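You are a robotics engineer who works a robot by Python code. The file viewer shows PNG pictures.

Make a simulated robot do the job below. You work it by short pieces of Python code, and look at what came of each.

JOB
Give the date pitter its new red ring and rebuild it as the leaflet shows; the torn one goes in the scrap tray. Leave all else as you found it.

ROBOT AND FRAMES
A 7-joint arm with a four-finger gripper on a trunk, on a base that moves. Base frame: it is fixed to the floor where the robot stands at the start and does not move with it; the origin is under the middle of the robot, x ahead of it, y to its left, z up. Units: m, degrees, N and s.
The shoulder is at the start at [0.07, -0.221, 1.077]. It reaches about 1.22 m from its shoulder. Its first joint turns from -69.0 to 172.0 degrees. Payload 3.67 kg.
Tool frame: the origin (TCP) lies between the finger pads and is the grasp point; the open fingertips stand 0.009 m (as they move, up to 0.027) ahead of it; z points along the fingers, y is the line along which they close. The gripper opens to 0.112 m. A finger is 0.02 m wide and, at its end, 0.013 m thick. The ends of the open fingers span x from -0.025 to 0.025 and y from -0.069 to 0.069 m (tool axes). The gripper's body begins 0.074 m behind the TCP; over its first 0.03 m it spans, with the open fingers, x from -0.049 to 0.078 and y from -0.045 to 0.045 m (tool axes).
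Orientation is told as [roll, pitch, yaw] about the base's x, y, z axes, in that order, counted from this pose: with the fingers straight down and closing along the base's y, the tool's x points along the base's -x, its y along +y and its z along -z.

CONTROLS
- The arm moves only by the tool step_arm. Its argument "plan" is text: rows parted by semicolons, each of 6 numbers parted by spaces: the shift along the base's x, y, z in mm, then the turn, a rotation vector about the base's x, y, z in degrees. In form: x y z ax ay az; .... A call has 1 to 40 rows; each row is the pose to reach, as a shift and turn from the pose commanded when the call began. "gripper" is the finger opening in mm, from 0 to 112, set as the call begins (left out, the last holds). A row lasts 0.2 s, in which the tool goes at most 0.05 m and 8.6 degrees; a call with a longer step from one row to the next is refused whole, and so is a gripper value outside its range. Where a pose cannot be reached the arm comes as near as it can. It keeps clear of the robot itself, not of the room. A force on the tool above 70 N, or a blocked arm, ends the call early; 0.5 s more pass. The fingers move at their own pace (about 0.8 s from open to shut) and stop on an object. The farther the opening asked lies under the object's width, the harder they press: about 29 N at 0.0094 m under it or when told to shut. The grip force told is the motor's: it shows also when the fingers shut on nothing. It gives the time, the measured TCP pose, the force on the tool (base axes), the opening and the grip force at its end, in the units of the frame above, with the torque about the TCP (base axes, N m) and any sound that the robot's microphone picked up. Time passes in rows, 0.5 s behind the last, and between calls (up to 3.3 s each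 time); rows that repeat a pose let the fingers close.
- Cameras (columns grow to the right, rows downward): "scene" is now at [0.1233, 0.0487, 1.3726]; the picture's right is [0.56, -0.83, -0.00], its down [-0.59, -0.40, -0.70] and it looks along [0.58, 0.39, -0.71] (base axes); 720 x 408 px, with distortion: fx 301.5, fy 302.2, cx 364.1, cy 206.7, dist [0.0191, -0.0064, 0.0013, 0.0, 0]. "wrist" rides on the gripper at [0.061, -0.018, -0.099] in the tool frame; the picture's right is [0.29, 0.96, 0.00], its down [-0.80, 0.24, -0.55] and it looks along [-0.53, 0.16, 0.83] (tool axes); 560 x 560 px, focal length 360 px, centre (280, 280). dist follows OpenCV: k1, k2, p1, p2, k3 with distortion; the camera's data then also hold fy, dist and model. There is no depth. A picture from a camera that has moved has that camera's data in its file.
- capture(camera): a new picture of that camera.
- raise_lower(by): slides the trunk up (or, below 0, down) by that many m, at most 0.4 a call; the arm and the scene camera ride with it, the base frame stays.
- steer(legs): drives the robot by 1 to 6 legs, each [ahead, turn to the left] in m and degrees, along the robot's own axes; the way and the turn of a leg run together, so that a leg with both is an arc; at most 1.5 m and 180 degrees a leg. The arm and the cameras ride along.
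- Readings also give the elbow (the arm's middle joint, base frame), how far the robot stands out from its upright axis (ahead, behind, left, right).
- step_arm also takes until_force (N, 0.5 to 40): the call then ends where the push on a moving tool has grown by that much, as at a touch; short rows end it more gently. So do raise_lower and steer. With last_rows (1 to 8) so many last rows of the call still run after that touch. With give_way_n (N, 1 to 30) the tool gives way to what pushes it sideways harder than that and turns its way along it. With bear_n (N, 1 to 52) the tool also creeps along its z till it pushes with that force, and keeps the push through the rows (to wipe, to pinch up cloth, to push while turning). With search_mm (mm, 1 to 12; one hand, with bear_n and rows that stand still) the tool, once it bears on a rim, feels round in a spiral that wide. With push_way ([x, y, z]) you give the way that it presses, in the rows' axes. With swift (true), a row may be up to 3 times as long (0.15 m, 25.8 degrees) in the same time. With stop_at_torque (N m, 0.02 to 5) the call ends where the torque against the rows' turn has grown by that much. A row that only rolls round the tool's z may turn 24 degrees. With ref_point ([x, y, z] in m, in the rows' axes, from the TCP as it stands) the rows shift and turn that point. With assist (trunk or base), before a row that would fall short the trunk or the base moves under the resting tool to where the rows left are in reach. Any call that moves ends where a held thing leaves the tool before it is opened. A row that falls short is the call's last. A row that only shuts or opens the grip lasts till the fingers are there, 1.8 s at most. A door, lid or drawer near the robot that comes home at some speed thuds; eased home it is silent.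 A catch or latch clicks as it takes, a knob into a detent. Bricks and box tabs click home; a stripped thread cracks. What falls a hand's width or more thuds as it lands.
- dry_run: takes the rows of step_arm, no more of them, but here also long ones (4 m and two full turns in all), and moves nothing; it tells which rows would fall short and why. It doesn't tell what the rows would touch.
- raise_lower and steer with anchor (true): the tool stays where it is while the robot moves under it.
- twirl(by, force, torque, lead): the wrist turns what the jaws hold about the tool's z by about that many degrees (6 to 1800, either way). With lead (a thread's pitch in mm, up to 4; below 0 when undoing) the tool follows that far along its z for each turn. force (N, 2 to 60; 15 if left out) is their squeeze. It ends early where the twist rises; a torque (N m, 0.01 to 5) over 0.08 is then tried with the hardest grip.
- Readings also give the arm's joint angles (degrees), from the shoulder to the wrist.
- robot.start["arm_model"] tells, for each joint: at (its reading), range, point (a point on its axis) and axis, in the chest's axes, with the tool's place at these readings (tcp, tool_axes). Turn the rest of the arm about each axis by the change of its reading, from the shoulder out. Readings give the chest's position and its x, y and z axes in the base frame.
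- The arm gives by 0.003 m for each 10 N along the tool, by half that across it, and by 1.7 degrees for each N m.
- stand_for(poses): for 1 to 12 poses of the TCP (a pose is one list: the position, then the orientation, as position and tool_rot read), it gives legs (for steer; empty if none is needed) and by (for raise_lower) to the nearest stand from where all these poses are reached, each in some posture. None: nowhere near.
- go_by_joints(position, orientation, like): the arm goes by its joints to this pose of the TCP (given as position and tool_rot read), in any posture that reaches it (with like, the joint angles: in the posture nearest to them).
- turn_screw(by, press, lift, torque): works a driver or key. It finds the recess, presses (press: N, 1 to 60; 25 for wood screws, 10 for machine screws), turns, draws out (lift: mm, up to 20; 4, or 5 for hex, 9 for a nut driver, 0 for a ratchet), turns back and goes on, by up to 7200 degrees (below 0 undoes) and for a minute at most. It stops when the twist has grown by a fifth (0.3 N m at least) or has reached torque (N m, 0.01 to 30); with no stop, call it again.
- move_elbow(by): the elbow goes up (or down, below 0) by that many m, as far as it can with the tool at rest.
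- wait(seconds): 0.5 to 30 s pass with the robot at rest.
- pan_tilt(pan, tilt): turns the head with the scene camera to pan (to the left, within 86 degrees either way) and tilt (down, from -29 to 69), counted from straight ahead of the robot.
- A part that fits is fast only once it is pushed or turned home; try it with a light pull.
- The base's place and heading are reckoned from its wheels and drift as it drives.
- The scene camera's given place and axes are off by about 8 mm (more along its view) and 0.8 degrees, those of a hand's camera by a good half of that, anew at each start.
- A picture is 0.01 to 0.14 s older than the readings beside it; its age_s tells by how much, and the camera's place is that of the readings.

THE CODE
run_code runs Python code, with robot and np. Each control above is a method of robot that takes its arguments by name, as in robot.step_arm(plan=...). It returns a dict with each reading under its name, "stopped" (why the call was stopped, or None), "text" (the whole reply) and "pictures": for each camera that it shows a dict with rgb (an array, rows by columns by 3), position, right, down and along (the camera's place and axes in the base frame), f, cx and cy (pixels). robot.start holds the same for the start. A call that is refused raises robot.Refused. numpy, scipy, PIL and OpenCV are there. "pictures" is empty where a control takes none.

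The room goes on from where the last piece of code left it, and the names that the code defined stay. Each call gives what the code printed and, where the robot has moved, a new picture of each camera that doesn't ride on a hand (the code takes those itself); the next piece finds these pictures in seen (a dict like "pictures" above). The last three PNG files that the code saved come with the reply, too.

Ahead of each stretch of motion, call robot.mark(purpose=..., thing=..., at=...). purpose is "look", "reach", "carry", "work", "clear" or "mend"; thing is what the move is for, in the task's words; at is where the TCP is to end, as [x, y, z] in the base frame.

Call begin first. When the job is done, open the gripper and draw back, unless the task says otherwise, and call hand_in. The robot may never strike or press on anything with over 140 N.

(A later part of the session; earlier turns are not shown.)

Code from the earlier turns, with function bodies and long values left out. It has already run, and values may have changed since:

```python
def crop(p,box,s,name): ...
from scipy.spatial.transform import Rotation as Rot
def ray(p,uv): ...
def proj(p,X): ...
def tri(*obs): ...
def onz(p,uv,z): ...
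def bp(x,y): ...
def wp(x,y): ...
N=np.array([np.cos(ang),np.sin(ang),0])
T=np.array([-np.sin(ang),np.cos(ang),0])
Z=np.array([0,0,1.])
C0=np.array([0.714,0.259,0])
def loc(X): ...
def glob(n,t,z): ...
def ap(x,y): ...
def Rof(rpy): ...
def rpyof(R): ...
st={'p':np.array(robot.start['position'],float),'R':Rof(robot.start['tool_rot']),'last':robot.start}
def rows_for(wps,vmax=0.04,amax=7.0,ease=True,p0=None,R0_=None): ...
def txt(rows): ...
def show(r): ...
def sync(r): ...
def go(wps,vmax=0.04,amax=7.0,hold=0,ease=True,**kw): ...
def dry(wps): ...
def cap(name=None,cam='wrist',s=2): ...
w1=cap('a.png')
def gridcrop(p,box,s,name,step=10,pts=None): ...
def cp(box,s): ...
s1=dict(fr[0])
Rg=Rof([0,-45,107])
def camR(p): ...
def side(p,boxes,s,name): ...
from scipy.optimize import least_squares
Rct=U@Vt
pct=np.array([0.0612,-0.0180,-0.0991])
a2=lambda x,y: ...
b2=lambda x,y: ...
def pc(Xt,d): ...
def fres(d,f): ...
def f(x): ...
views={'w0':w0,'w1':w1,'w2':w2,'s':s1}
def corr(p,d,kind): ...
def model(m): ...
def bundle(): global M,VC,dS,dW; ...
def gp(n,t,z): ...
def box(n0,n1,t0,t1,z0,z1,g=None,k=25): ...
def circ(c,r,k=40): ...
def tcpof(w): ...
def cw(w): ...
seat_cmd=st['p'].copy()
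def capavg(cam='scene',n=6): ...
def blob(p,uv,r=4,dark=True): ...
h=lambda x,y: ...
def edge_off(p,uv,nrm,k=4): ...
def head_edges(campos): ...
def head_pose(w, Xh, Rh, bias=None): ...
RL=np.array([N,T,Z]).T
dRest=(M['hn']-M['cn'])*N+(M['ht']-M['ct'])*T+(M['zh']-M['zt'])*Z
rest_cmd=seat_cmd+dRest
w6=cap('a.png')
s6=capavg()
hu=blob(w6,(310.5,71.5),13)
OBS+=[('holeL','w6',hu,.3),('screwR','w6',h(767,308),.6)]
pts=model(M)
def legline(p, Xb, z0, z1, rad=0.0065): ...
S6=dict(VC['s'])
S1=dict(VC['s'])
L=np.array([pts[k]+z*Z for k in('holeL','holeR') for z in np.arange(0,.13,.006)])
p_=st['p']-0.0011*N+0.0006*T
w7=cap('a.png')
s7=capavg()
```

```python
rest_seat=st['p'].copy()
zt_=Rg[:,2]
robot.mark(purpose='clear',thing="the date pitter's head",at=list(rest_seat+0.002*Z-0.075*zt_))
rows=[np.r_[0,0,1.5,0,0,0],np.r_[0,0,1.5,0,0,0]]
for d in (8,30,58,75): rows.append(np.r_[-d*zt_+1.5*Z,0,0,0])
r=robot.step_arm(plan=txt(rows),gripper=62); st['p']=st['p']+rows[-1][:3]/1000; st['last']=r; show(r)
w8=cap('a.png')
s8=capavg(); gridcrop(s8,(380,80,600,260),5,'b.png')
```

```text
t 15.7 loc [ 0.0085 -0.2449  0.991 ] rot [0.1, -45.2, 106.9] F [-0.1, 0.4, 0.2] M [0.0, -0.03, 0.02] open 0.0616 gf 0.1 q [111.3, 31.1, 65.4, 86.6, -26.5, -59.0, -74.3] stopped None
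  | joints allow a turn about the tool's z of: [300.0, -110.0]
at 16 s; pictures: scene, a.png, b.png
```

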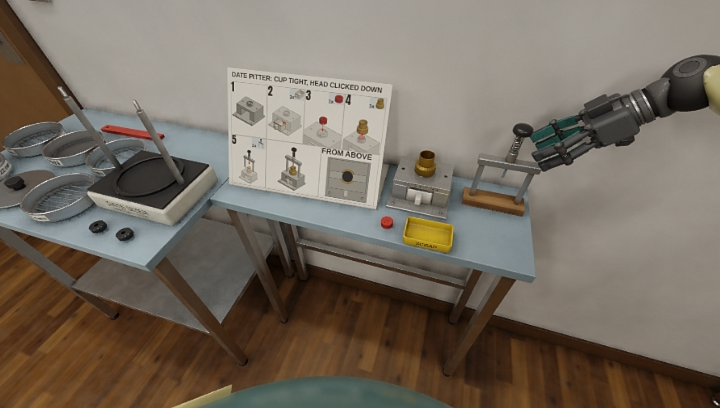

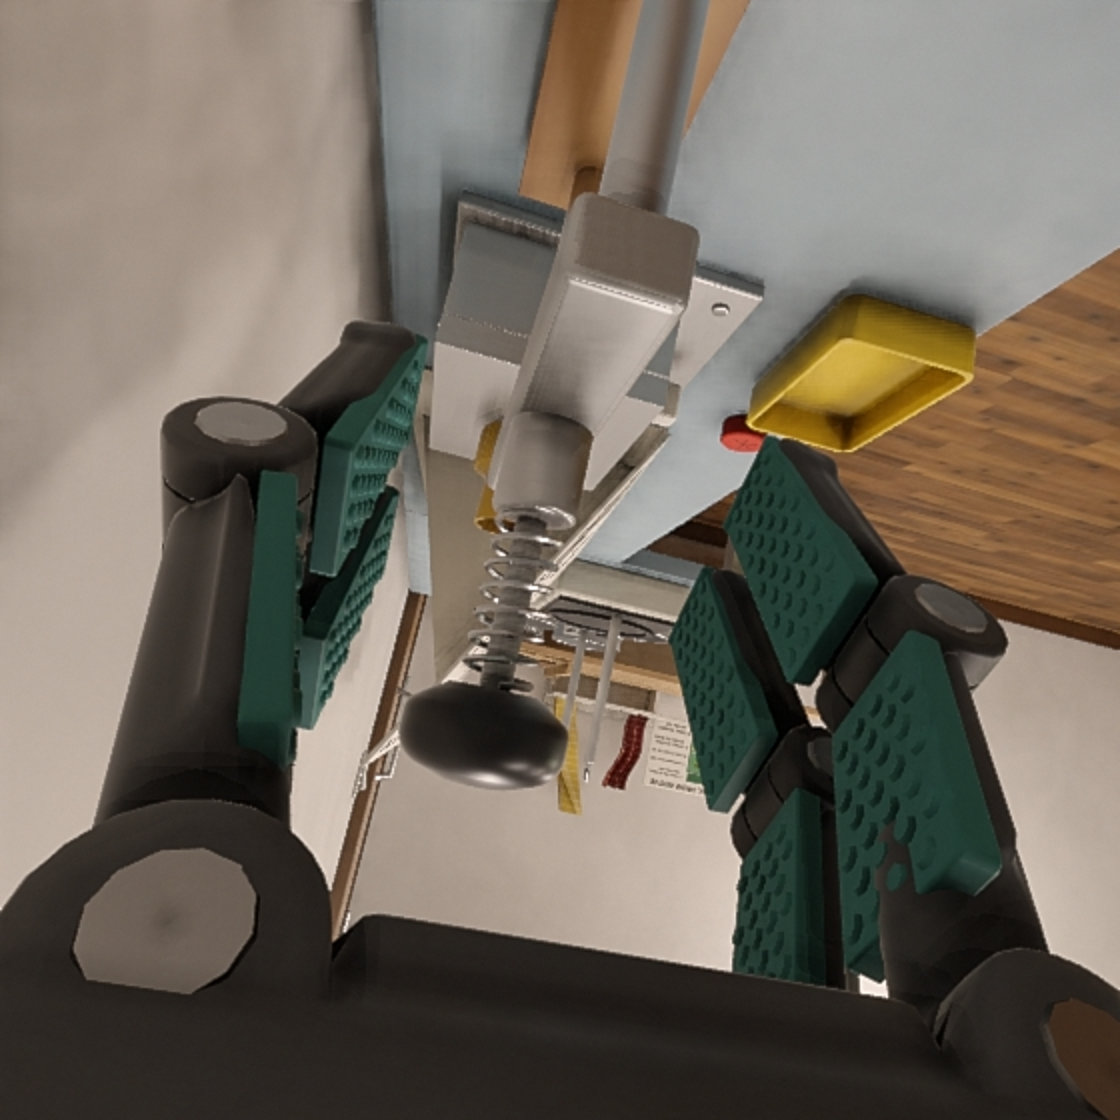

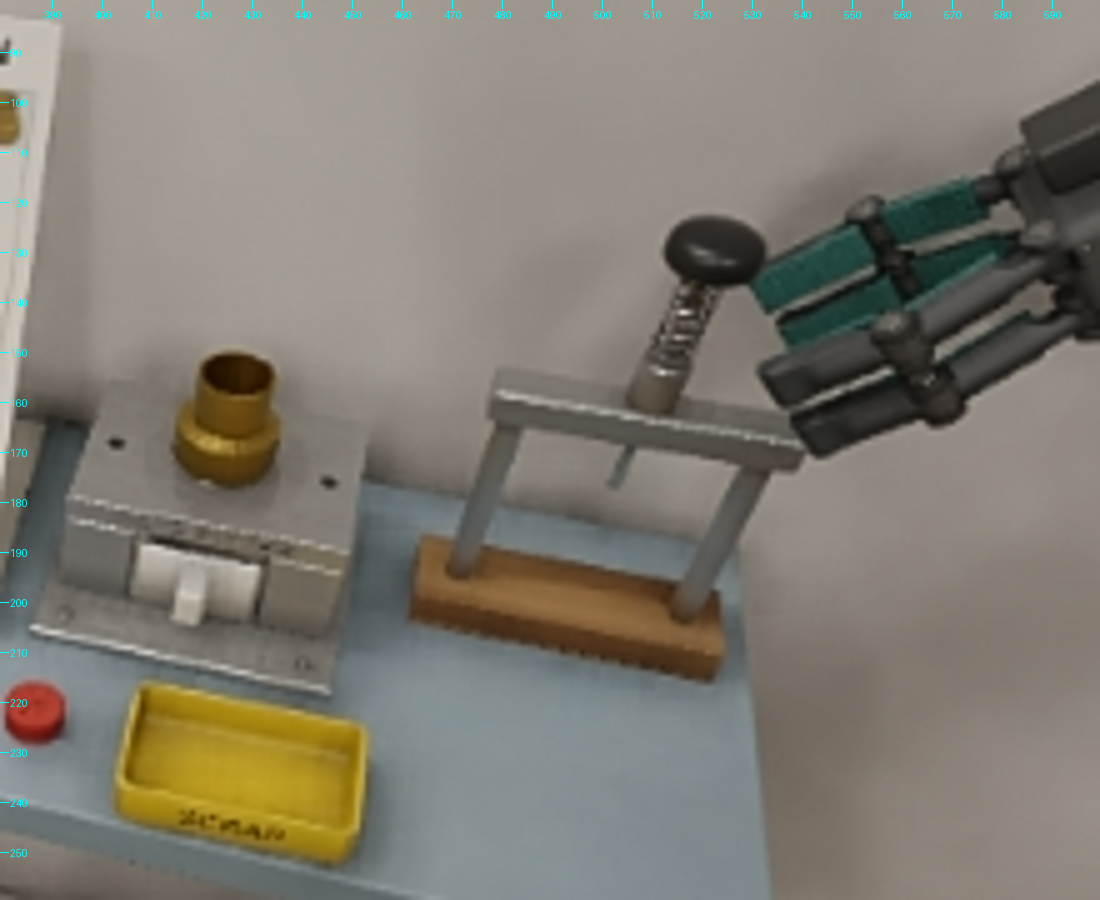

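```python
def handpts(op=0.066):
    P=[]
    g=lambda a,b,k=5:np.linspace(a,b,k)
    for x in g(-.025,.025):
        for z,yo in [(.026,.013),(.01,.015),(-.015,.024),(-.04,.022),(-.07,.015)]:
            for s in (1,-1):
                P+=[[x,s*(op/2+yo) if z>-.05 else s*.045,z],[x,s*op/2,z]]
    for x in g(-.049,.04):
        for y in g(-.045,.045):
            for z in (-.074,-.11,-.15): P.append([x,y,z])
    for x in g(.045,.10):
        for y in g(-.045,.005):
            for z in (-.085,-.11,-.135): P.append([x,y,z])
    for a in g(0,6.28,12):
        for z in (-.18,-.22,-.26): P.append([.055*np.cos(a),.055*np.sin(a),z])
    return np.array(P)
def dbox(P,lo,hi): return np.linalg.norm(np.maximum(np.maximum(np.array(lo)-P,P-np.array(hi)),0),axis=1).min()
def clear(wps,op=.066,head='rest',**kw):
    rows=rows_for(wps,0.01,3,False); H=handpts(op); out={}
    for r_ in rows:
        R=Rot.from_rotvec(r_[3:],degrees=True).as_matrix()@st['R']; P=(st['p']+r_[:3]/1000+H@R.T-C0)@RL
        c=np.array([.0097,-.1845,-.05]) if head=='rest' else np.zeros(3)
        d=dict(wall=.105-P[:,0].max(),knob=dbox(P-c,[-.02,-.02,1.058],[.02,.02,1.083]),stem=dbox(P-c,[-.01,-.01,.99],[.01,.01,1.06]),bar=dbox(P-c,[-.011,-.067,.87],[.011,.067,.992]),
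           leaf=min(dbox(P,[-.095+.09*u-.004,.098,.8+.29*u],[-.095+.09*u+.01,.53,.8+.29*u+.015]) for u in np.linspace(0,1,20)),base=dbox(P,[-.05,-.07,.8],[.055,.07,.87]),table=P[:,2].min()-.80,tray=dbox(P,[-.185,-.095,.8],[-.115,.015,.826]))
        for k,v in d.items(): out[k]=min(out.get(k,9),v)
    print({k:round(v*1000) for k,v in out.items()})
YC=25
Rc=Rof([0,0,YC])
path=[(glob(-0.025,-0.262,1.02),Rof([0,-42,100])),(glob(-0.085,-0.22,1.04),Rof([0,-30,78])),(glob(-0.09,-0.12,1.03),Rof([0,-15,50])),(glob(-0.035,-0.03,1.0),Rof([0,-3,30])),(gp(0,0,0.975),Rc)]
clear(path); dry(path)
cc=np.r_[circ(gp(0,0,M['zc']),.0165),circ(gp(0,0,.872),.0235),circ(gp(0,0,.893),.0235),circ(gp(0,0,.90),.0165)]
gridcrop(w1,(270,190,350,280),11,'a.png',pts=proj(VC['w1'],cc))
S8=dict(VC['s']);S8['rgb']=s8['rgb']
gridcrop(S8,(400,140,450,190),18,'b.png',pts=proj(S8,cc))
```

```text
{'wall': 46, 'knob': 13, 'stem': 25, 'bar': 25, 'leaf': 44, 'base': 79, 'table': 149, 'tray': 150}
every row is in reach
at 16 s; pictures: scene, a.png, b.png
```

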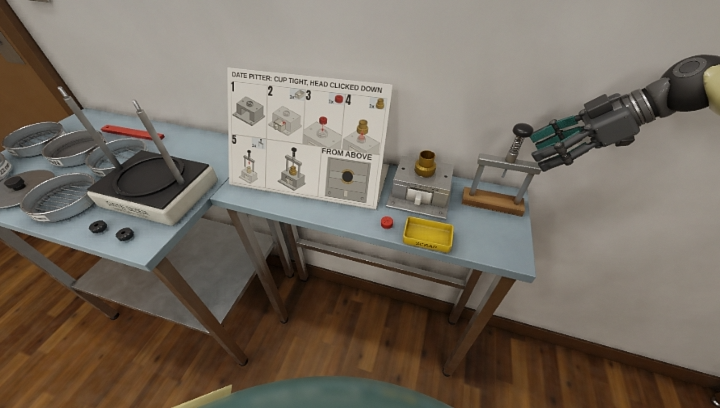

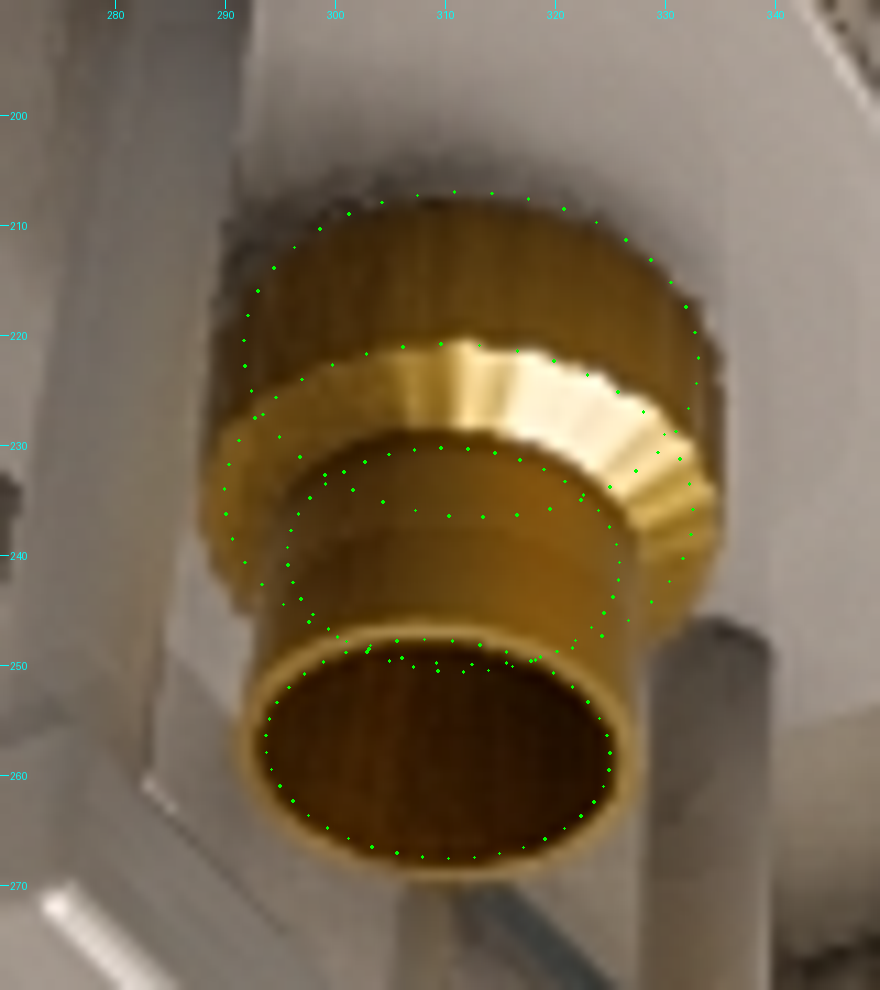

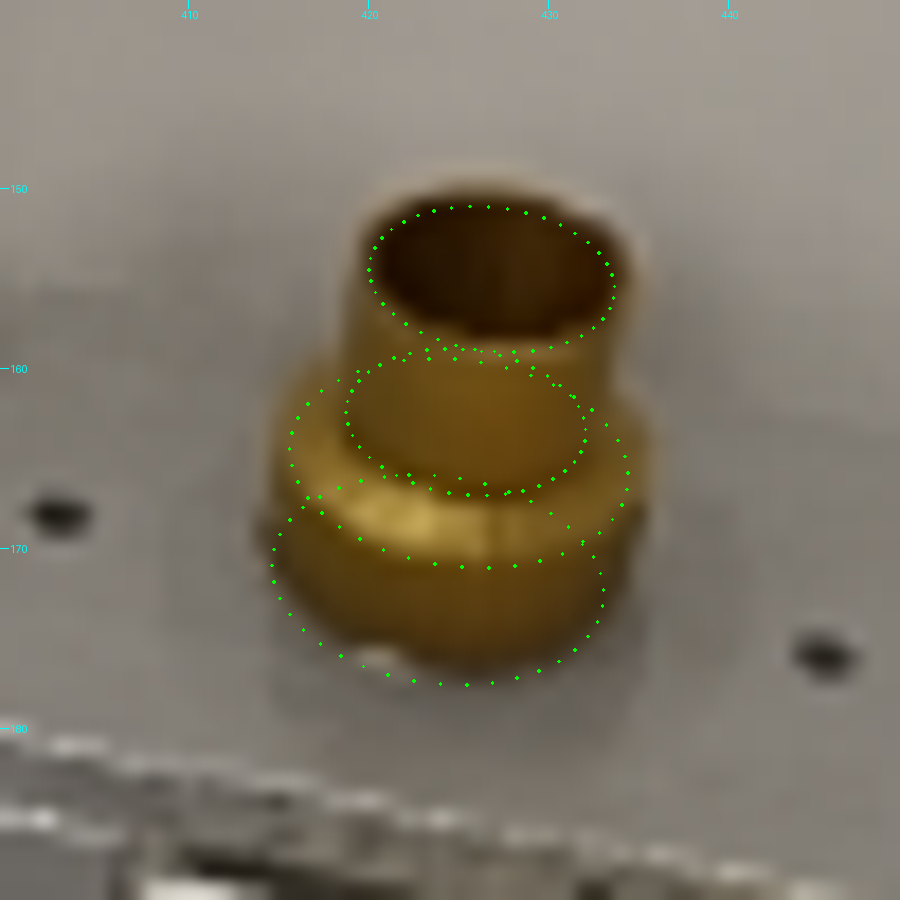

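```python
path=[(glob(-0.025,-0.27,1.02),Rof([0,-42,100])),(glob(-0.098,-0.23,1.035),Rof([0,-30,78])),(glob(-0.102,-0.12,1.025),Rof([0,-15,50])),(glob(-0.035,-0.03,0.995),Rof([0,-3,30])),(gp(0,0,0.968),Rc)]
clear(path,op=.07)
robot.mark(purpose='reach',thing="the date pitter's cup",at=list(gp(0,0,0.904)))
r=go(path,gripper=70)
w9=cap('a.png')
s9=capavg(); gridcrop(s9,(340,20,560,240),5,'b.png')
print(loc(st['p']),loc(tcpof(w9)[0]),rpyof(tcpof(w9)[1]))
```

```text
{'wall': 44, 'knob': 18, 'stem': 28, 'bar': 26, 'leaf': 42, 'base': 72, 'table': 142, 'tray': 145}
t 19.3 loc [9.000e-04 1.900e-03 9.694e-01] rot [0.1, 0.3, 25.0] F [-0.4, 0.2, -0.8] M [-0.01, 0.0, 0.0] open 0.0698 gf 0.0 q [136.3, -15.7, 39.5, 80.0, -19.6, -58.5, 24.8] stopped None
  | joints allow a turn about the tool's z of: [0.0, -220.0]
[2.00e-04 4.00e-04 9.68e-01] [9.000e-04 1.200e-03 9.702e-01] [ 0.06004813  0.38481676 25.06973139]
at 19 s; pictures: scene, a.png, b.png
```

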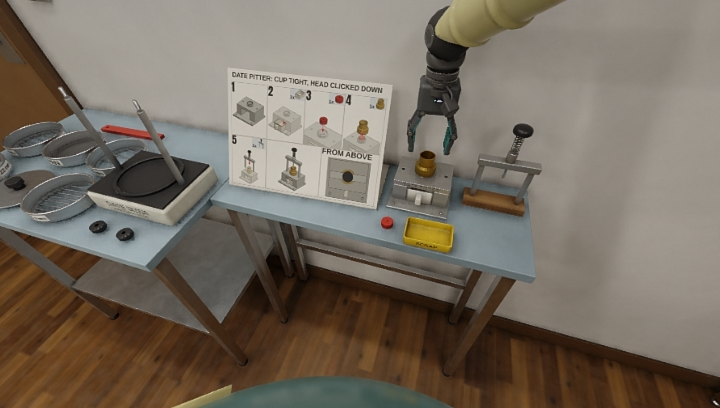

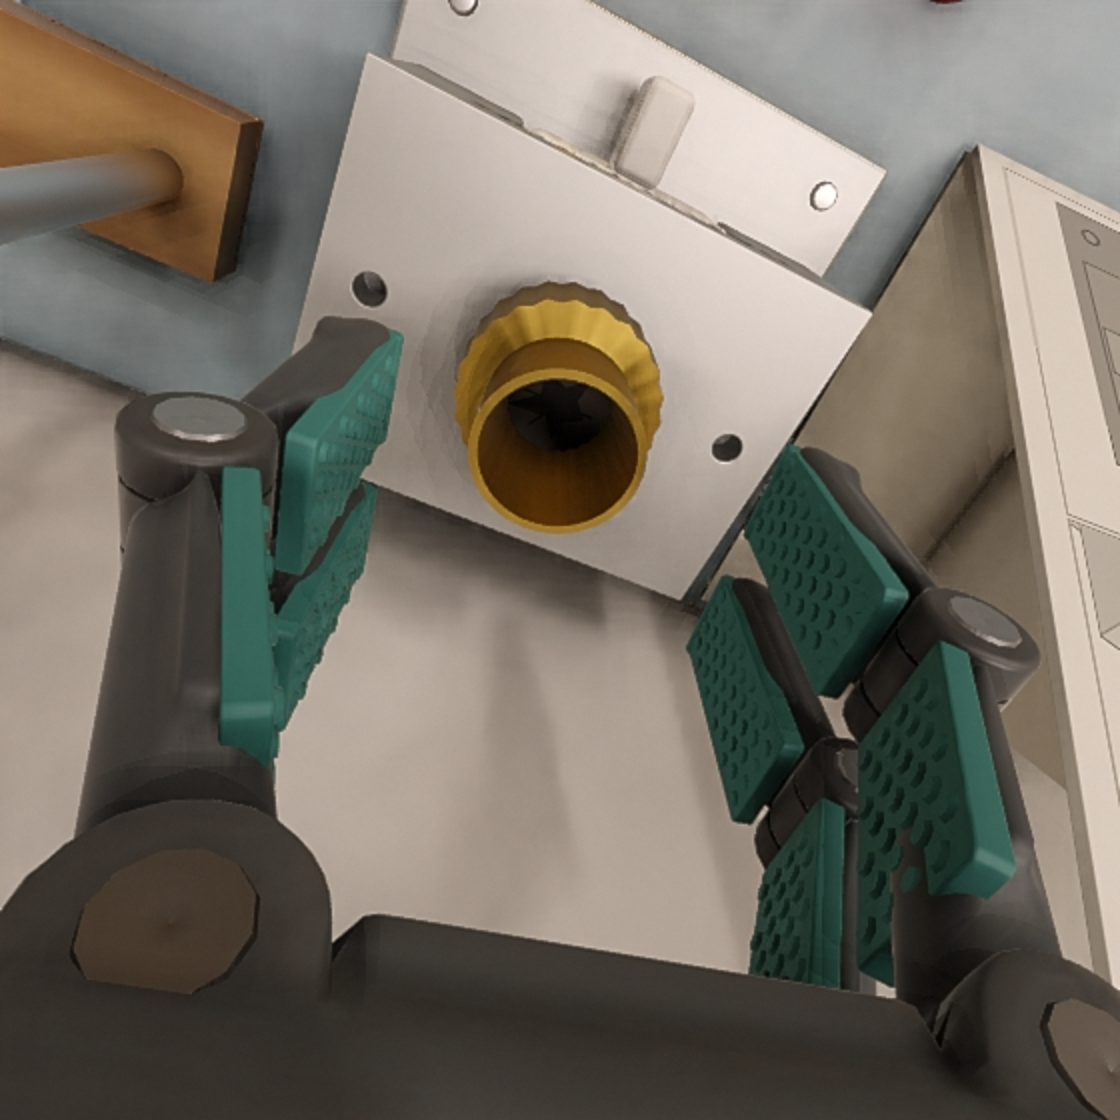

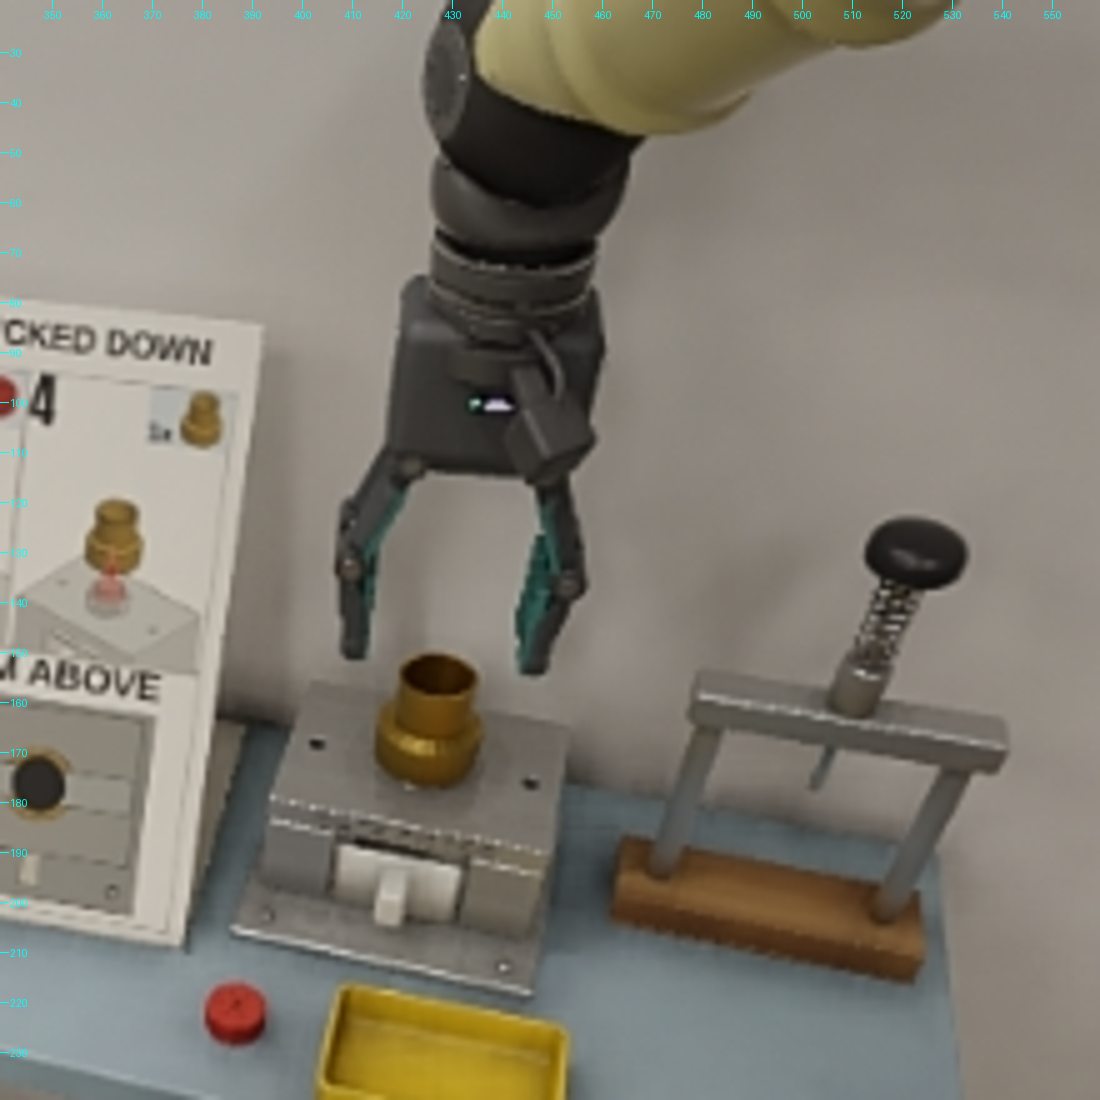

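```python
def fit_circle_edges(w,p,c,r,k=3,arc=None,n=60):
    an=np.linspace(0,2*np.pi,n,endpoint=False) if arc is None else np.radians(np.linspace(arc[0],arc[1],n))
    d=np.c_[np.cos(an),np.sin(an),0*an]; uv=proj(p,c+r*d); tg=proj(p,c+r*d+.0003*np.cross(Z,d))-uv; tg/=np.linalg.norm(tg,axis=1)[:,None]; nr=np.c_[-tg[:,1],tg[:,0]]
    off,sc=edge_off(w,uv,nr,k); q=uv+nr*off[:,None]
    X=np.array([onz_(p,u,c[2]) for u in q])
    s=least_squares(lambda x:np.linalg.norm(X[:,:2]-x[:2],axis=1)-x[2],[c[0],c[1],r],loss='soft_l1',f_scale=.0002)
    return np.array([s.x[0],s.x[1],c[2]]),s.x[2],np.std(s.fun)
def onz_(p,uv,z):
    o,d=ray(p,uv);return o+d*(z-o[2])/d[2]
views['w9']=w9; p9=cw(w9)
OBS+=[('topFR','w9',h(368,52),.6),('topFL','w9',h(872,311),.6),('topBL','w9',h(680,601),.7),('plateFL','w9',h(886,172),.6),('screwL','w9',h(823,196),.6)]
for k,uv in (('baseR',h(370,289)),('baseL',h(727,448))):
    c=onz_(p9,uv,M['zt']); c,rr,e=fit_circle_edges(w9,p9,c,.0047,2); print(k,loc(c),rr,e); OBS.append((k,'w9',proj(p9,c),.3))
c=onz_(p9,h(557,447),M['zc']); c,rr,e=fit_circle_edges(w9,p9,c,.0168,2); print(loc(c),rr,e); OBS.append(('cuptop','w9',proj(p9,c),.3))
bundle(); pts=model(M)
gridcrop(w9,(160,120,390,290),5,'a.png',pts=proj(VC['w9'],np.r_[circ(pts['cuptop'],.0168),circ(gp(0,0,.895),.026),circ(pts['baseL'],.0045,12),circ(pts['baseR'],.0045,12)]))
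print(r['text'])
g=gp(0,0,.904)
dry([(g,Rc),(g,Rof([0,0,70])),(g,Rof([0,0,115]))]); dry([(g,Rc),(g,Rof([0,0,-20])),(g,Rof([0,0,-65]))])
```

```text
baseR [-2.00e-04 -5.53e-02  8.70e-01] 0.004455064122868579 7.41926728181883e-05
baseL [-2.00e-04  5.46e-02  8.70e-01] 0.004429552127975091 5.432673691691229e-05
[-0.0016 -0.0012  0.9243] 0.017363502732314986 0.0005959459438560079
dW [ 4.1 -0.8  0.5] [0.52 0.46 0.51] dS [ 2.   0.9 -3.7] [-0.13  0.34 -0.12]
{'cn': (-0.18, 0.4), 'ct': (-0.35, 0.7), 'yaw': (-0.06, 0.1), 'zt': (870.16, 1.0), 'a': (49.76, 0.3), 'a2': (54.62, 0.5), 'b': (69.73, 0.3), 'pa': (84.32, 0.4), 'pb': (77.23, 0.4), 'zp': (806.58, 1.2), 'sa': (70.19, 0.4), 'sb': (61.93, 0.3), 'zs': (808.81, 1.1), 'zc': (921.74, 1.0), 'zk': (1070.78, 0.8), 'hn': (9.57, 0.6), 'ht': (-185.2, 0.8), 'hyaw': (-0.04, 0.4), 'hs': (54.9, 0.2), 'zh': (820.16, 1.1), 'rn': (-140.85, 0.7), 'rt': (60.56, 1.0), 'zr': (815.1, 1.3)}
[('plateFR', 'w0', [1.2, 0.7]), ('cuptop', 'w1', [0.2, -1.9]), ('cuptop', 's', [-0.3, 1.0])]
[[0.5, -0.0, 0.4], [-0.4, 0.2, 0.1], [0.2, -0.3, -0.2], [0.1, -0.1, -0.6], [-0.6, -0.3, 0.1], [-0.0, -0.0, 0.0], [-0.1, 0.2, 0.1], [0.2, 0.4, -0.1]]
t: 19.3
position: [0.7143, 0.2611, 0.9694]
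tool_rot: [0.1, 0.3, 25.0]
ft_force: [-0.4, 0.2, -0.8]
moment: [-0.01, 0.0, 0.0]
opening: 0.0698
grasp_force: 0.0
joint angles: [136.3, -15.7, 39.5, 80.0, -19.6, -58.5, 24.8]
elbow: [0.4362, -0.0585, 1.4134]
joints allow a turn about the tool's z of: [0.0, -220.0]
trunk travel left (down, up): [-0.525, 0.315]
robot x, y, heading: [0.001, -0.0012, 0.1]
stands out: [0.783, 0.28, 0.328, 0.304]
chest position: [0.0, -0.0004, 1.0768]
chest axes: [[1.0, 0.0001, 0.0002], [-0.0001, 1.0, -0.0002], [-0.0002, 0.0002, 1.0]]
head pan, tilt: [33.9, 45.6]
every row is in reach
every row is in reach
at 19 s; pictures: scene, a.png
```

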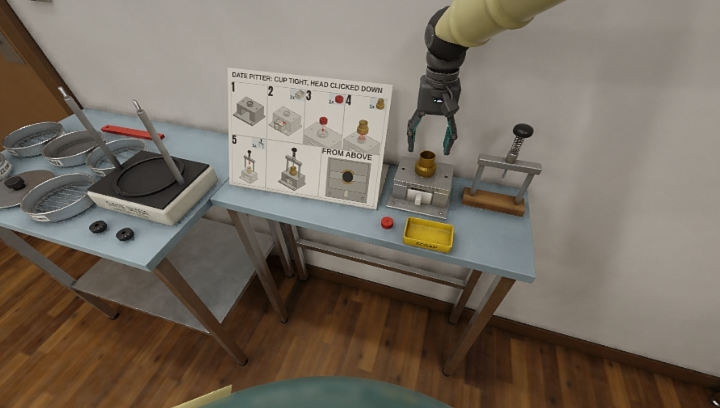

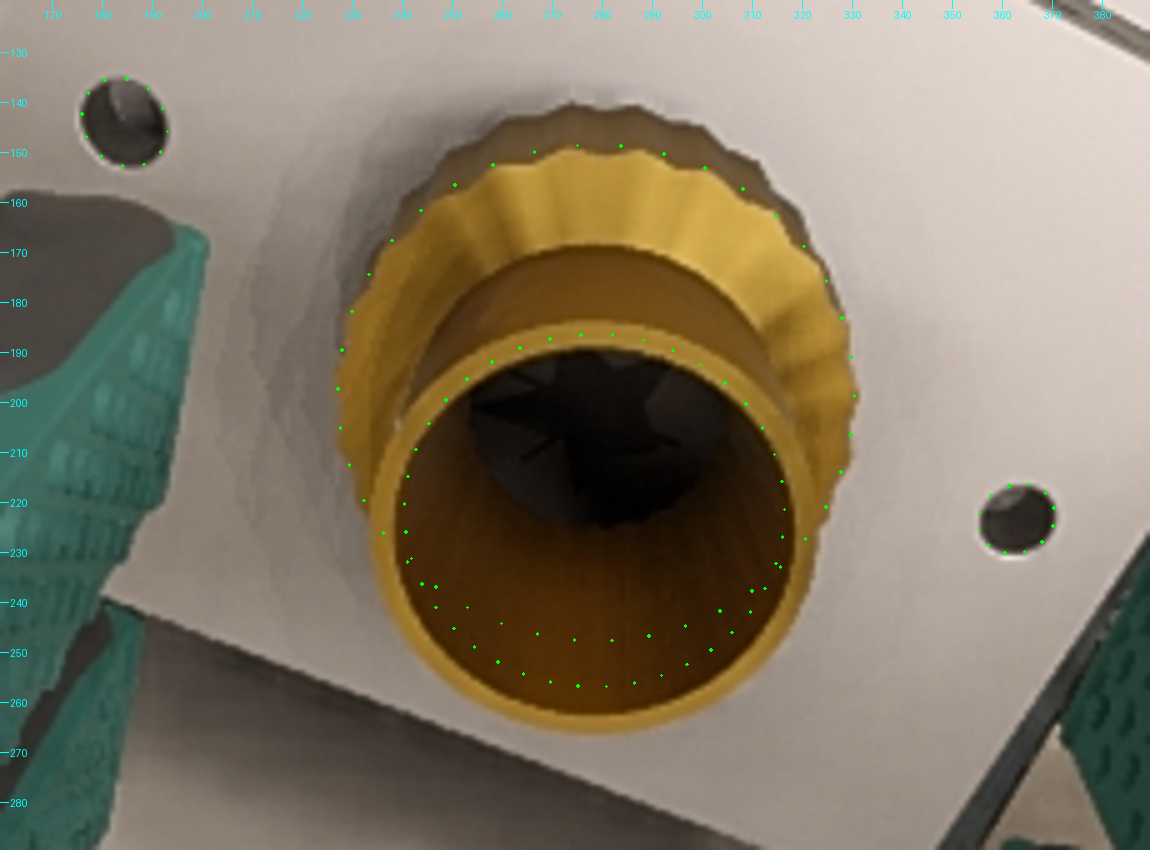

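```python
OBS=[o for o in OBS if not(o[0]=='cuptop' and o[1]=='w9')]
c=onz_(p9,(278.4,225.3),.924); c,rr,e=fit_circle_edges(w9,p9,c,.0172,1.5); print(loc(c),rr,e); OBS.append(('cuptop','w9',proj(p9,c),.3))
bundle(); pts=model(M)
cup_cmd=gp(0,0,.9015)-0.0006*N-0.0011*T
Rc=Rof([0,-0.25,YC])
r=go([(cup_cmd,Rc)],vmax=0.022,gripper=64)
w10=cap('a.png')
s9=capavg(); gridcrop(s9,(340,20,560,240),5,'b.png')
print(loc(st['p']),loc(tcpof(w10)[0]),rpyof(tcpof(w10)[1]))
```

```text
[ 0.00e+00 -4.00e-04  9.24e-01] 0.017343394714325982 0.00012001044480781627
dW [ 4.3 -1.   0.5] [0.5  0.37 0.49] dS [ 2.7  0.9 -3.5] [-0.14  0.36 -0.09]
{'cn': (-0.2, 0.4), 'ct': (-0.26, 0.7), 'yaw': (-0.05, 0.1), 'zt': (870.34, 0.9), 'a': (49.71, 0.3), 'a2': (54.65, 0.5), 'b': (69.69, 0.3), 'pa': (84.18, 0.4), 'pb': (77.16, 0.4), 'zp': (806.89, 1.2), 'sa': (70.06, 0.4), 'sb': (61.87, 0.3), 'zs': (809.12, 1.1), 'zc': (924.81, 0.9), 'zk': (1070.94, 0.8), 'hn': (9.75, 0.6), 'ht': (-185.02, 0.7), 'hyaw': (0.01, 0.4), 'hs': (54.86, 0.2), 'zh': (820.39, 1.1), 'rn': (-140.75, 0.7), 'rt': (60.55, 0.9), 'zr': (815.36, 1.2)}
[('plateFR', 'w0', [1.3, 0.7]), ('topFL', 'w9', [-0.2, 0.8])]
[[0.4, -0.0, 0.3], [-0.4, 0.1, 0.2], [0.2, -0.4, -0.1], [0.2, -0.1, -0.5], [-0.6, -0.3, 0.2], [-0.0, -0.1, -0.0], [-0.0, 0.3, 0.2], [0.1, 0.4, -0.2]]
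t 20.7 loc [ 3.000e-04 -4.000e-04  9.004e-01] rot [0.3, -0.1, 25.0] F [-0.6, -0.4, 0.1] M [-0.01, 0.03, -0.01] open 0.0636 gf 0.0 q [131.2, -15.6, 39.7, 81.8, -25.4, -53.2, 28.6] stopped None
  | joints allow a turn about the tool's z of: [10.0, -220.0]
[-8.000e-04 -1.400e-03  9.015e-01] [-1.000e-04  8.000e-04  9.028e-01] [ 0.19394968 -0.0700421  25.13094238]
at 21 s; pictures: scene, a.png, b.png
```

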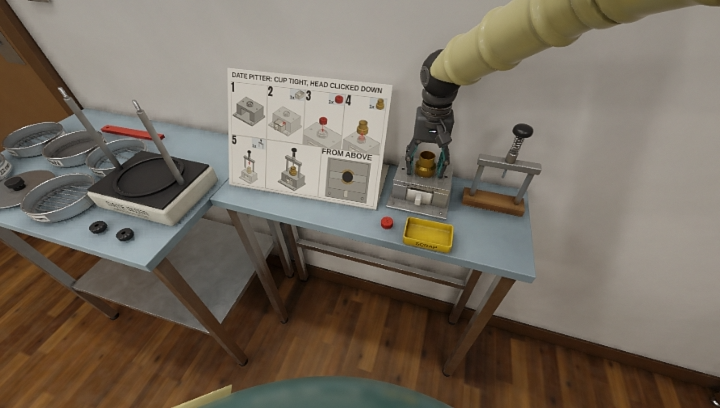

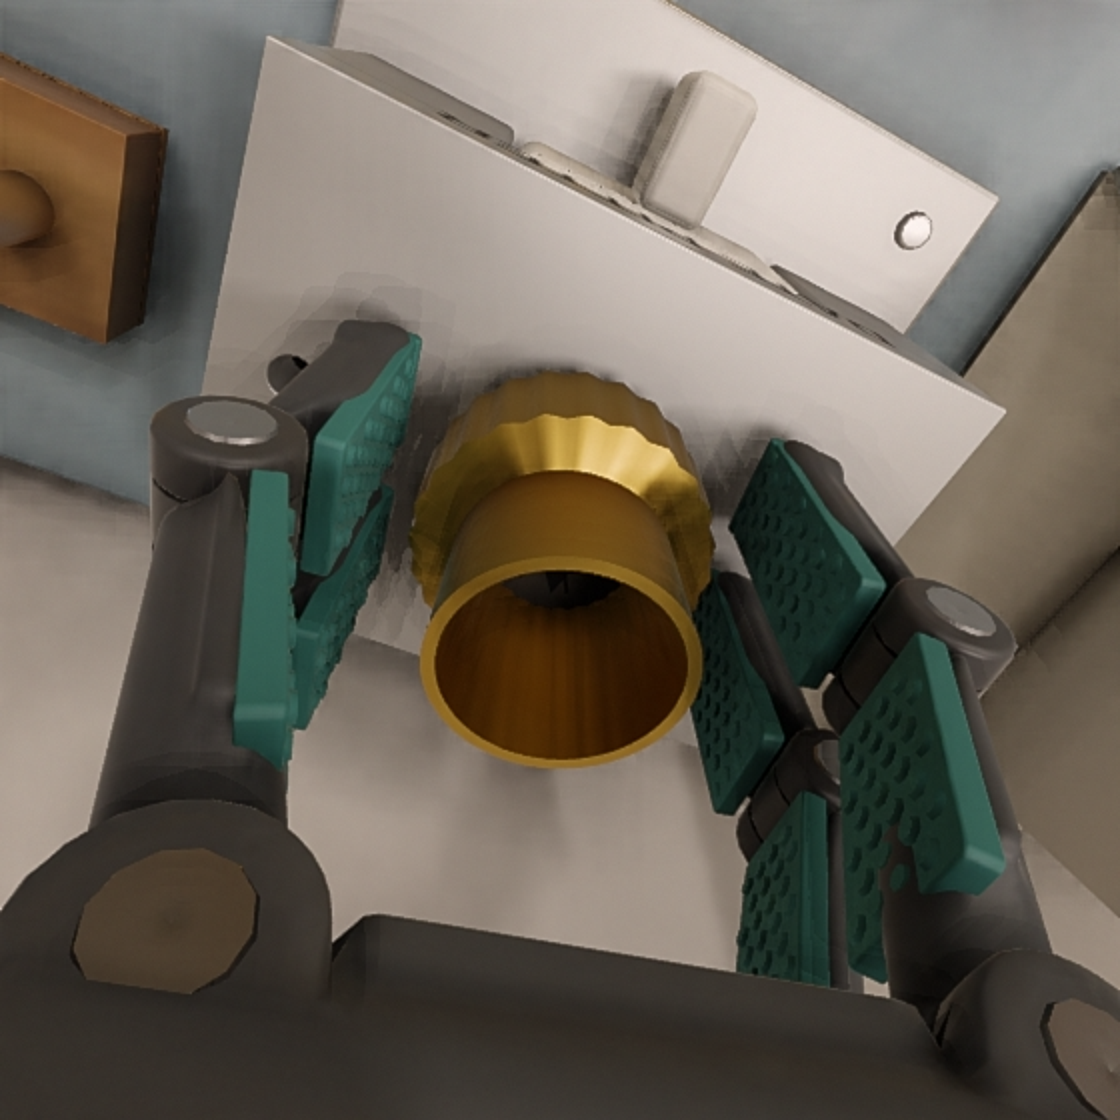

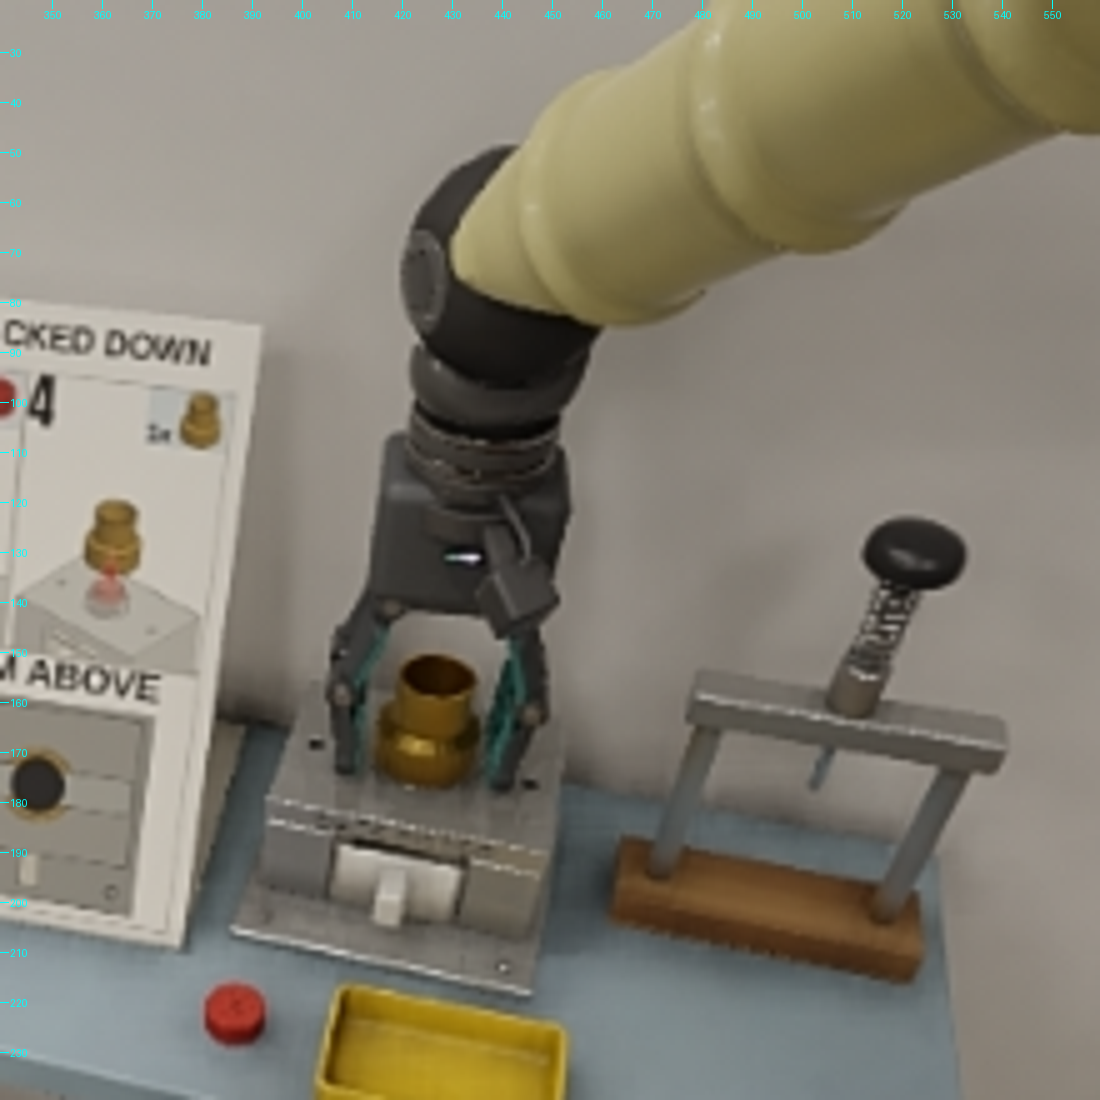

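```python
def toolcam(w):
    Rn=Rot.from_rotvec(dW[3:]).as_matrix()@Rct
    # camera in a frame at the TCP with z up (x=-tool x, y=tool y)
    F=np.diag([-1.,1,-1]); Rn=F@Rn
    return dict(position=F@(pct+dW[:3]),right=Rn[:,0],down=Rn[:,1],along=Rn[:,2],f=360.1,cx=279.5,cy=279.5,rgb=w['rgb'])
def cup_in_hand(w,uv,z0=.023,r0=.01734):
    p=toolcam(w); c=onz_(p,uv,z0)
    for i in range(3):
        c,rr,e=fit_circle_edges(w,p,c,r0,2.5 if i else 4); c=p['position']+(c-p['position'])*r0/rr
    return (c*1000).round(2),round(e*1000,2)
print(cup_in_hand(w10,h(561,665)))
robot.mark(purpose='work',thing="the date pitter's cup (unscrew)",at=list(cup_cmd+0.006*Z))
r=robot.twirl(by=-90,force=30,torque=1.5,lead=-3); show(r); st['last']=r
print({k:v for k,v in r.items() if k not in('text','pictures')})
w11=cap('a.png')
```

```text
(array([-0.43, -0.37, 23.83]), np.float64(0.05))
t 33.2 loc [ 5.000e-04 -2.200e-03  9.014e-01] rot [0.0, 0.0, 114.2] F [0.6, 0.4, 0.0] M [0.01, -0.01, 0.0] open 0.0636 gf 0.1 q [109.6, -0.4, 70.0, 81.7, -66.9, -74.2, -38.9] stopped None
  | mean force: [-0.25, 0.17, -0.31]
  | fingers rolled: -90.0
  | strokes: 2
{'stopped': None, 't': 33.2, 'position': [0.7151, 0.257, 0.9014], 'tool_rot': [0.0, 0.0, 114.2], 'ft_force': [0.6, 0.4, 0.0], 'mean force': [-0.25, 0.17, -0.31], 'moment': [0.01, -0.01, 0.0], 'opening': 0.0636, 'grasp_force': 0.1, 'joint angles': [109.6, -0.4, 70.0, 81.7, -66.9, -74.2, -38.9], 'elbow': [0.567, -0.1819, 1.2398], 'trunk travel left (down, up)': [-0.525, 0.315], 'robot x, y, heading': [0.0011, -0.0012, 0.1], 'stands out': [0.781, 0.28, 0.313, 0.3], 'chest position': [0.0007, 0.0001, 1.0786], 'chest axes': [[1.0, 0.0, -0.0005], [0.0, 1.0, 0.0002], [0.0005, -0.0002, 1.0]], 'head pan, tilt': [33.9, 45.6], 'fingers rolled': -90.0, 'strokes':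 2}
at 33 s; pictures: scene, a.png
```

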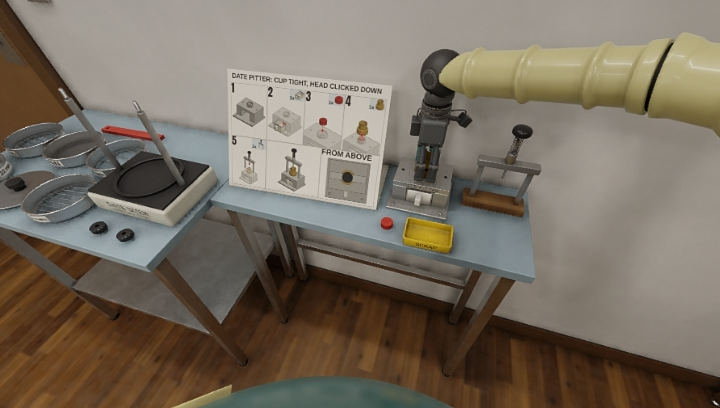

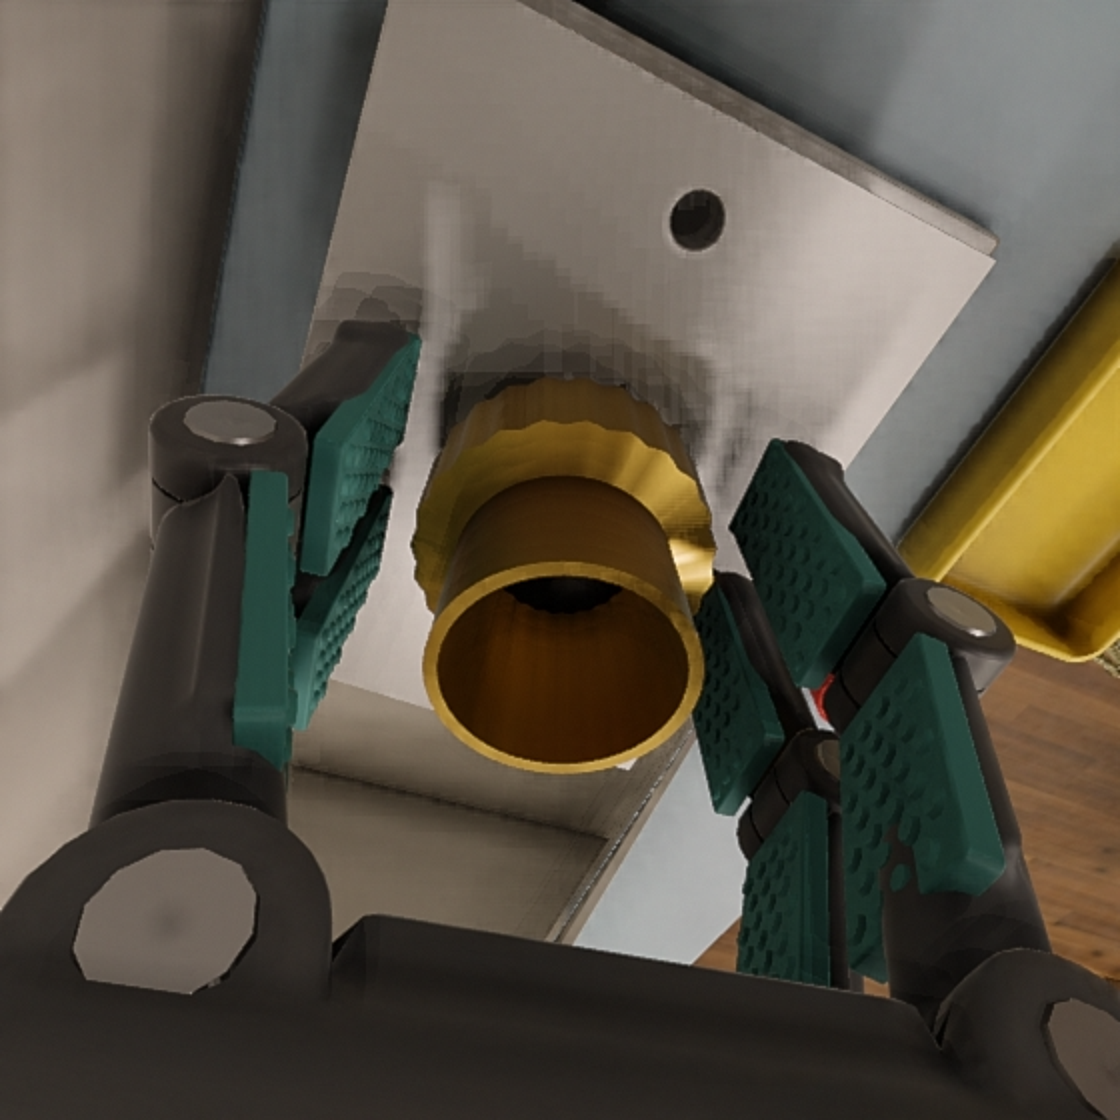

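```python
print(cup_in_hand(w11,h(563,670)))
print(loc(tcpof(w11)[0]),rpyof(tcpof(w11)[1]))
for uv in [(130,170),(320,168.5)]: print(loc(onz(VC['w0'],uv,0)))
st['p']=cup_cmd+0.00075*Z; st['R']=Rof([0,0,90])@Rc@np.eye(3) if False else Rc@Rot.from_rotvec([0,0,-90],degrees=True).as_matrix()
print(rpyof(st['R']))
g=st['p']
for y in (-40,-55,-70): clear([(g,Rof([0,0,30])),(g,Rof([0,0,y]))],op=.064)
dry([(g,Rof([0,0,70])),(g,Rof([0,0,25])),(g,Rof([0,0,-20])),(g,Rof([0,0,-50]))])
s9=capavg(); S=dict(VC['s']);S['rgb']=s9['rgb']
X,R=tcpof(w11)
gridcrop(S,(390,70,500,200),8,'b.png',pts=proj(S,X+handpts(.064)@R.T))
```

```text
(array([ 0.24,  0.08, 23.96]), np.float64(0.04))
[ 2.000e-04 -2.000e-04  9.018e-01] [1.32864955e-02 9.44437785e-02 1.14205759e+02]
[ 0.0901 -0.9432  0.    ]
[ 0.0928 -0.2664  0.    ]
[-2.50000000e-01  1.27222187e-14  1.15000000e+02]
{'wall': 39, 'knob': 54, 'stem': 64, 'bar': 46, 'leaf': 14, 'base': 6, 'table': 76, 'tray': 80}
{'wall': 39, 'knob': 54, 'stem': 64, 'bar': 46, 'leaf': 3, 'base': 6, 'table': 76, 'tray': 80}
{'wall': 39, 'knob': 54, 'stem': 64, 'bar': 46, 'leaf': 0, 'base': 6, 'table': 76, 'tray': 80}
every row is in reach
at 33 s; pictures: scene, b.png
```

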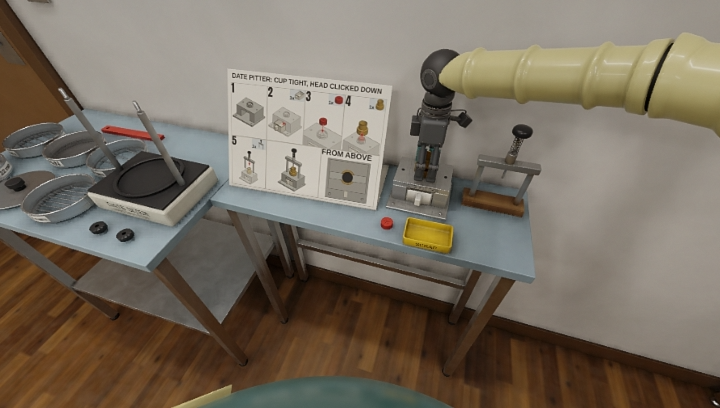

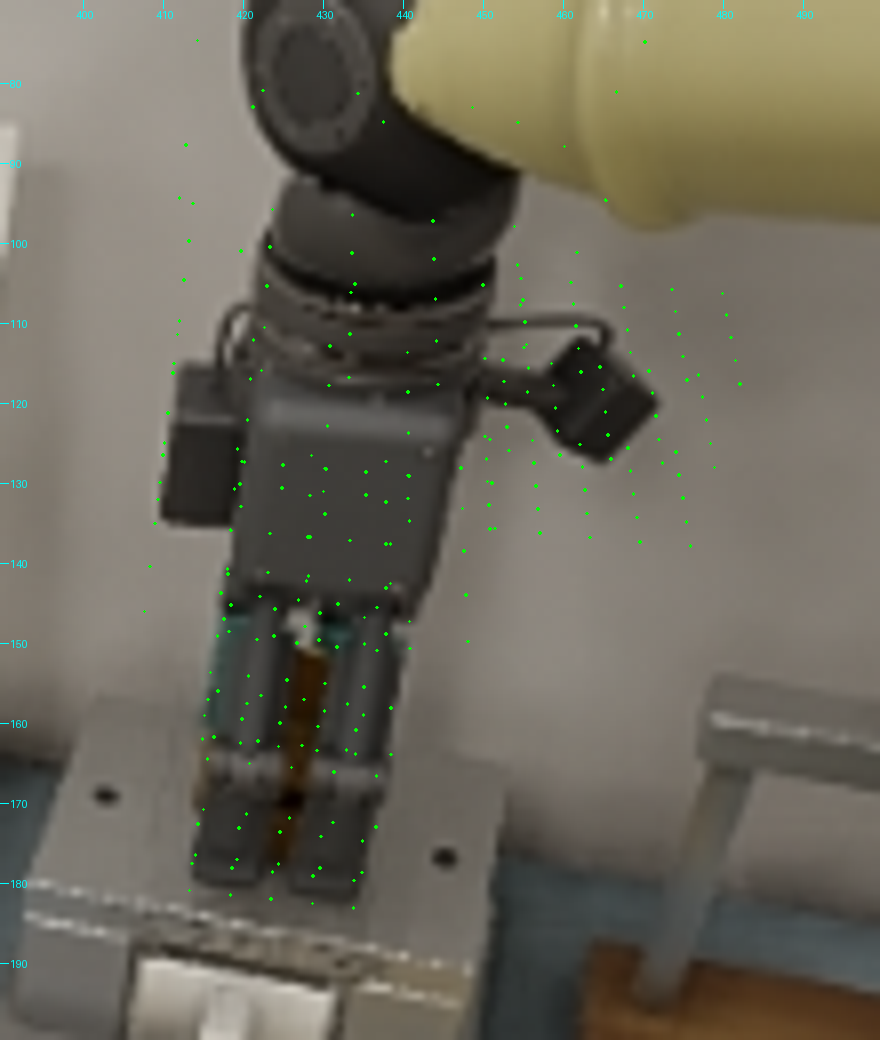

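```python
def roll(deg,dz=0.,gripper=None,pre=0,step=22.,**kw):
    n=int(np.ceil(abs(deg)/step+0.9)); w=np.ones(n); w[0]=.6; w[-1]=.5; s=np.cumsum(w)/w.sum()
    rows=[np.zeros(6)]*pre+[np.r_[0,0,dz*u*1000,0,0,deg*u] for u in s]
    if gripper is not None: kw['gripper']=gripper
    r=robot.step_arm(plan=txt(rows),**kw); st['last']=r
    if r['stopped'] or 'bear_n' in kw: sync(r)
    else: st['p']=st['p']+dz*Z; st['R']=Rot.from_rotvec([0,0,deg],degrees=True).as_matrix()@st['R']
    show(r); return r
st['R']=Rof([0,0,114.2]); st['p']=glob(0,-.0008,.9018)
r=roll(-148)
w12=cap(None); print(cup_in_hand(w12,h(563,670)))
r=roll(150,dz=0.0014,gripper=44,pre=2)
w13=cap('a.png'); print(cup_in_hand(w13,h(563,670)))
```

```text
t 35.2 loc [2.000e-04 2.000e-04 9.006e-01] rot [-0.2, 0.2, -34.1] F [-0.6, 0.3, 0.2] M [0.02, 0.03, 0.0] open 0.0636 gf 0.0 q [123.9, -8.9, 50.2, 81.5, -42.4, -59.6, 97.9] stopped None
  | joints allow a turn about the tool's z of: [70.0, -280.0]
(array([-0.87, -0.51, 24.99]), np.float64(0.04))
t 37.8 loc [ 3.000e-04 -9.000e-04  9.032e-01] rot [-0.2, -0.1, 116.2] F [-3.6, 2.8, -2.0] M [0.06, 0.02, -0.06] open 0.0504 gf 17.4 q [109.9, -0.2, 70.1, 81.8, -66.6, -74.1, -41.0] stopped None
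  | joints allow a turn about the tool's z of: [230.0, -130.0]
(array([-0.14, -0.3 , 23.47]), np.float64(0.04))
at 38 s; pictures: scene, a.png
```

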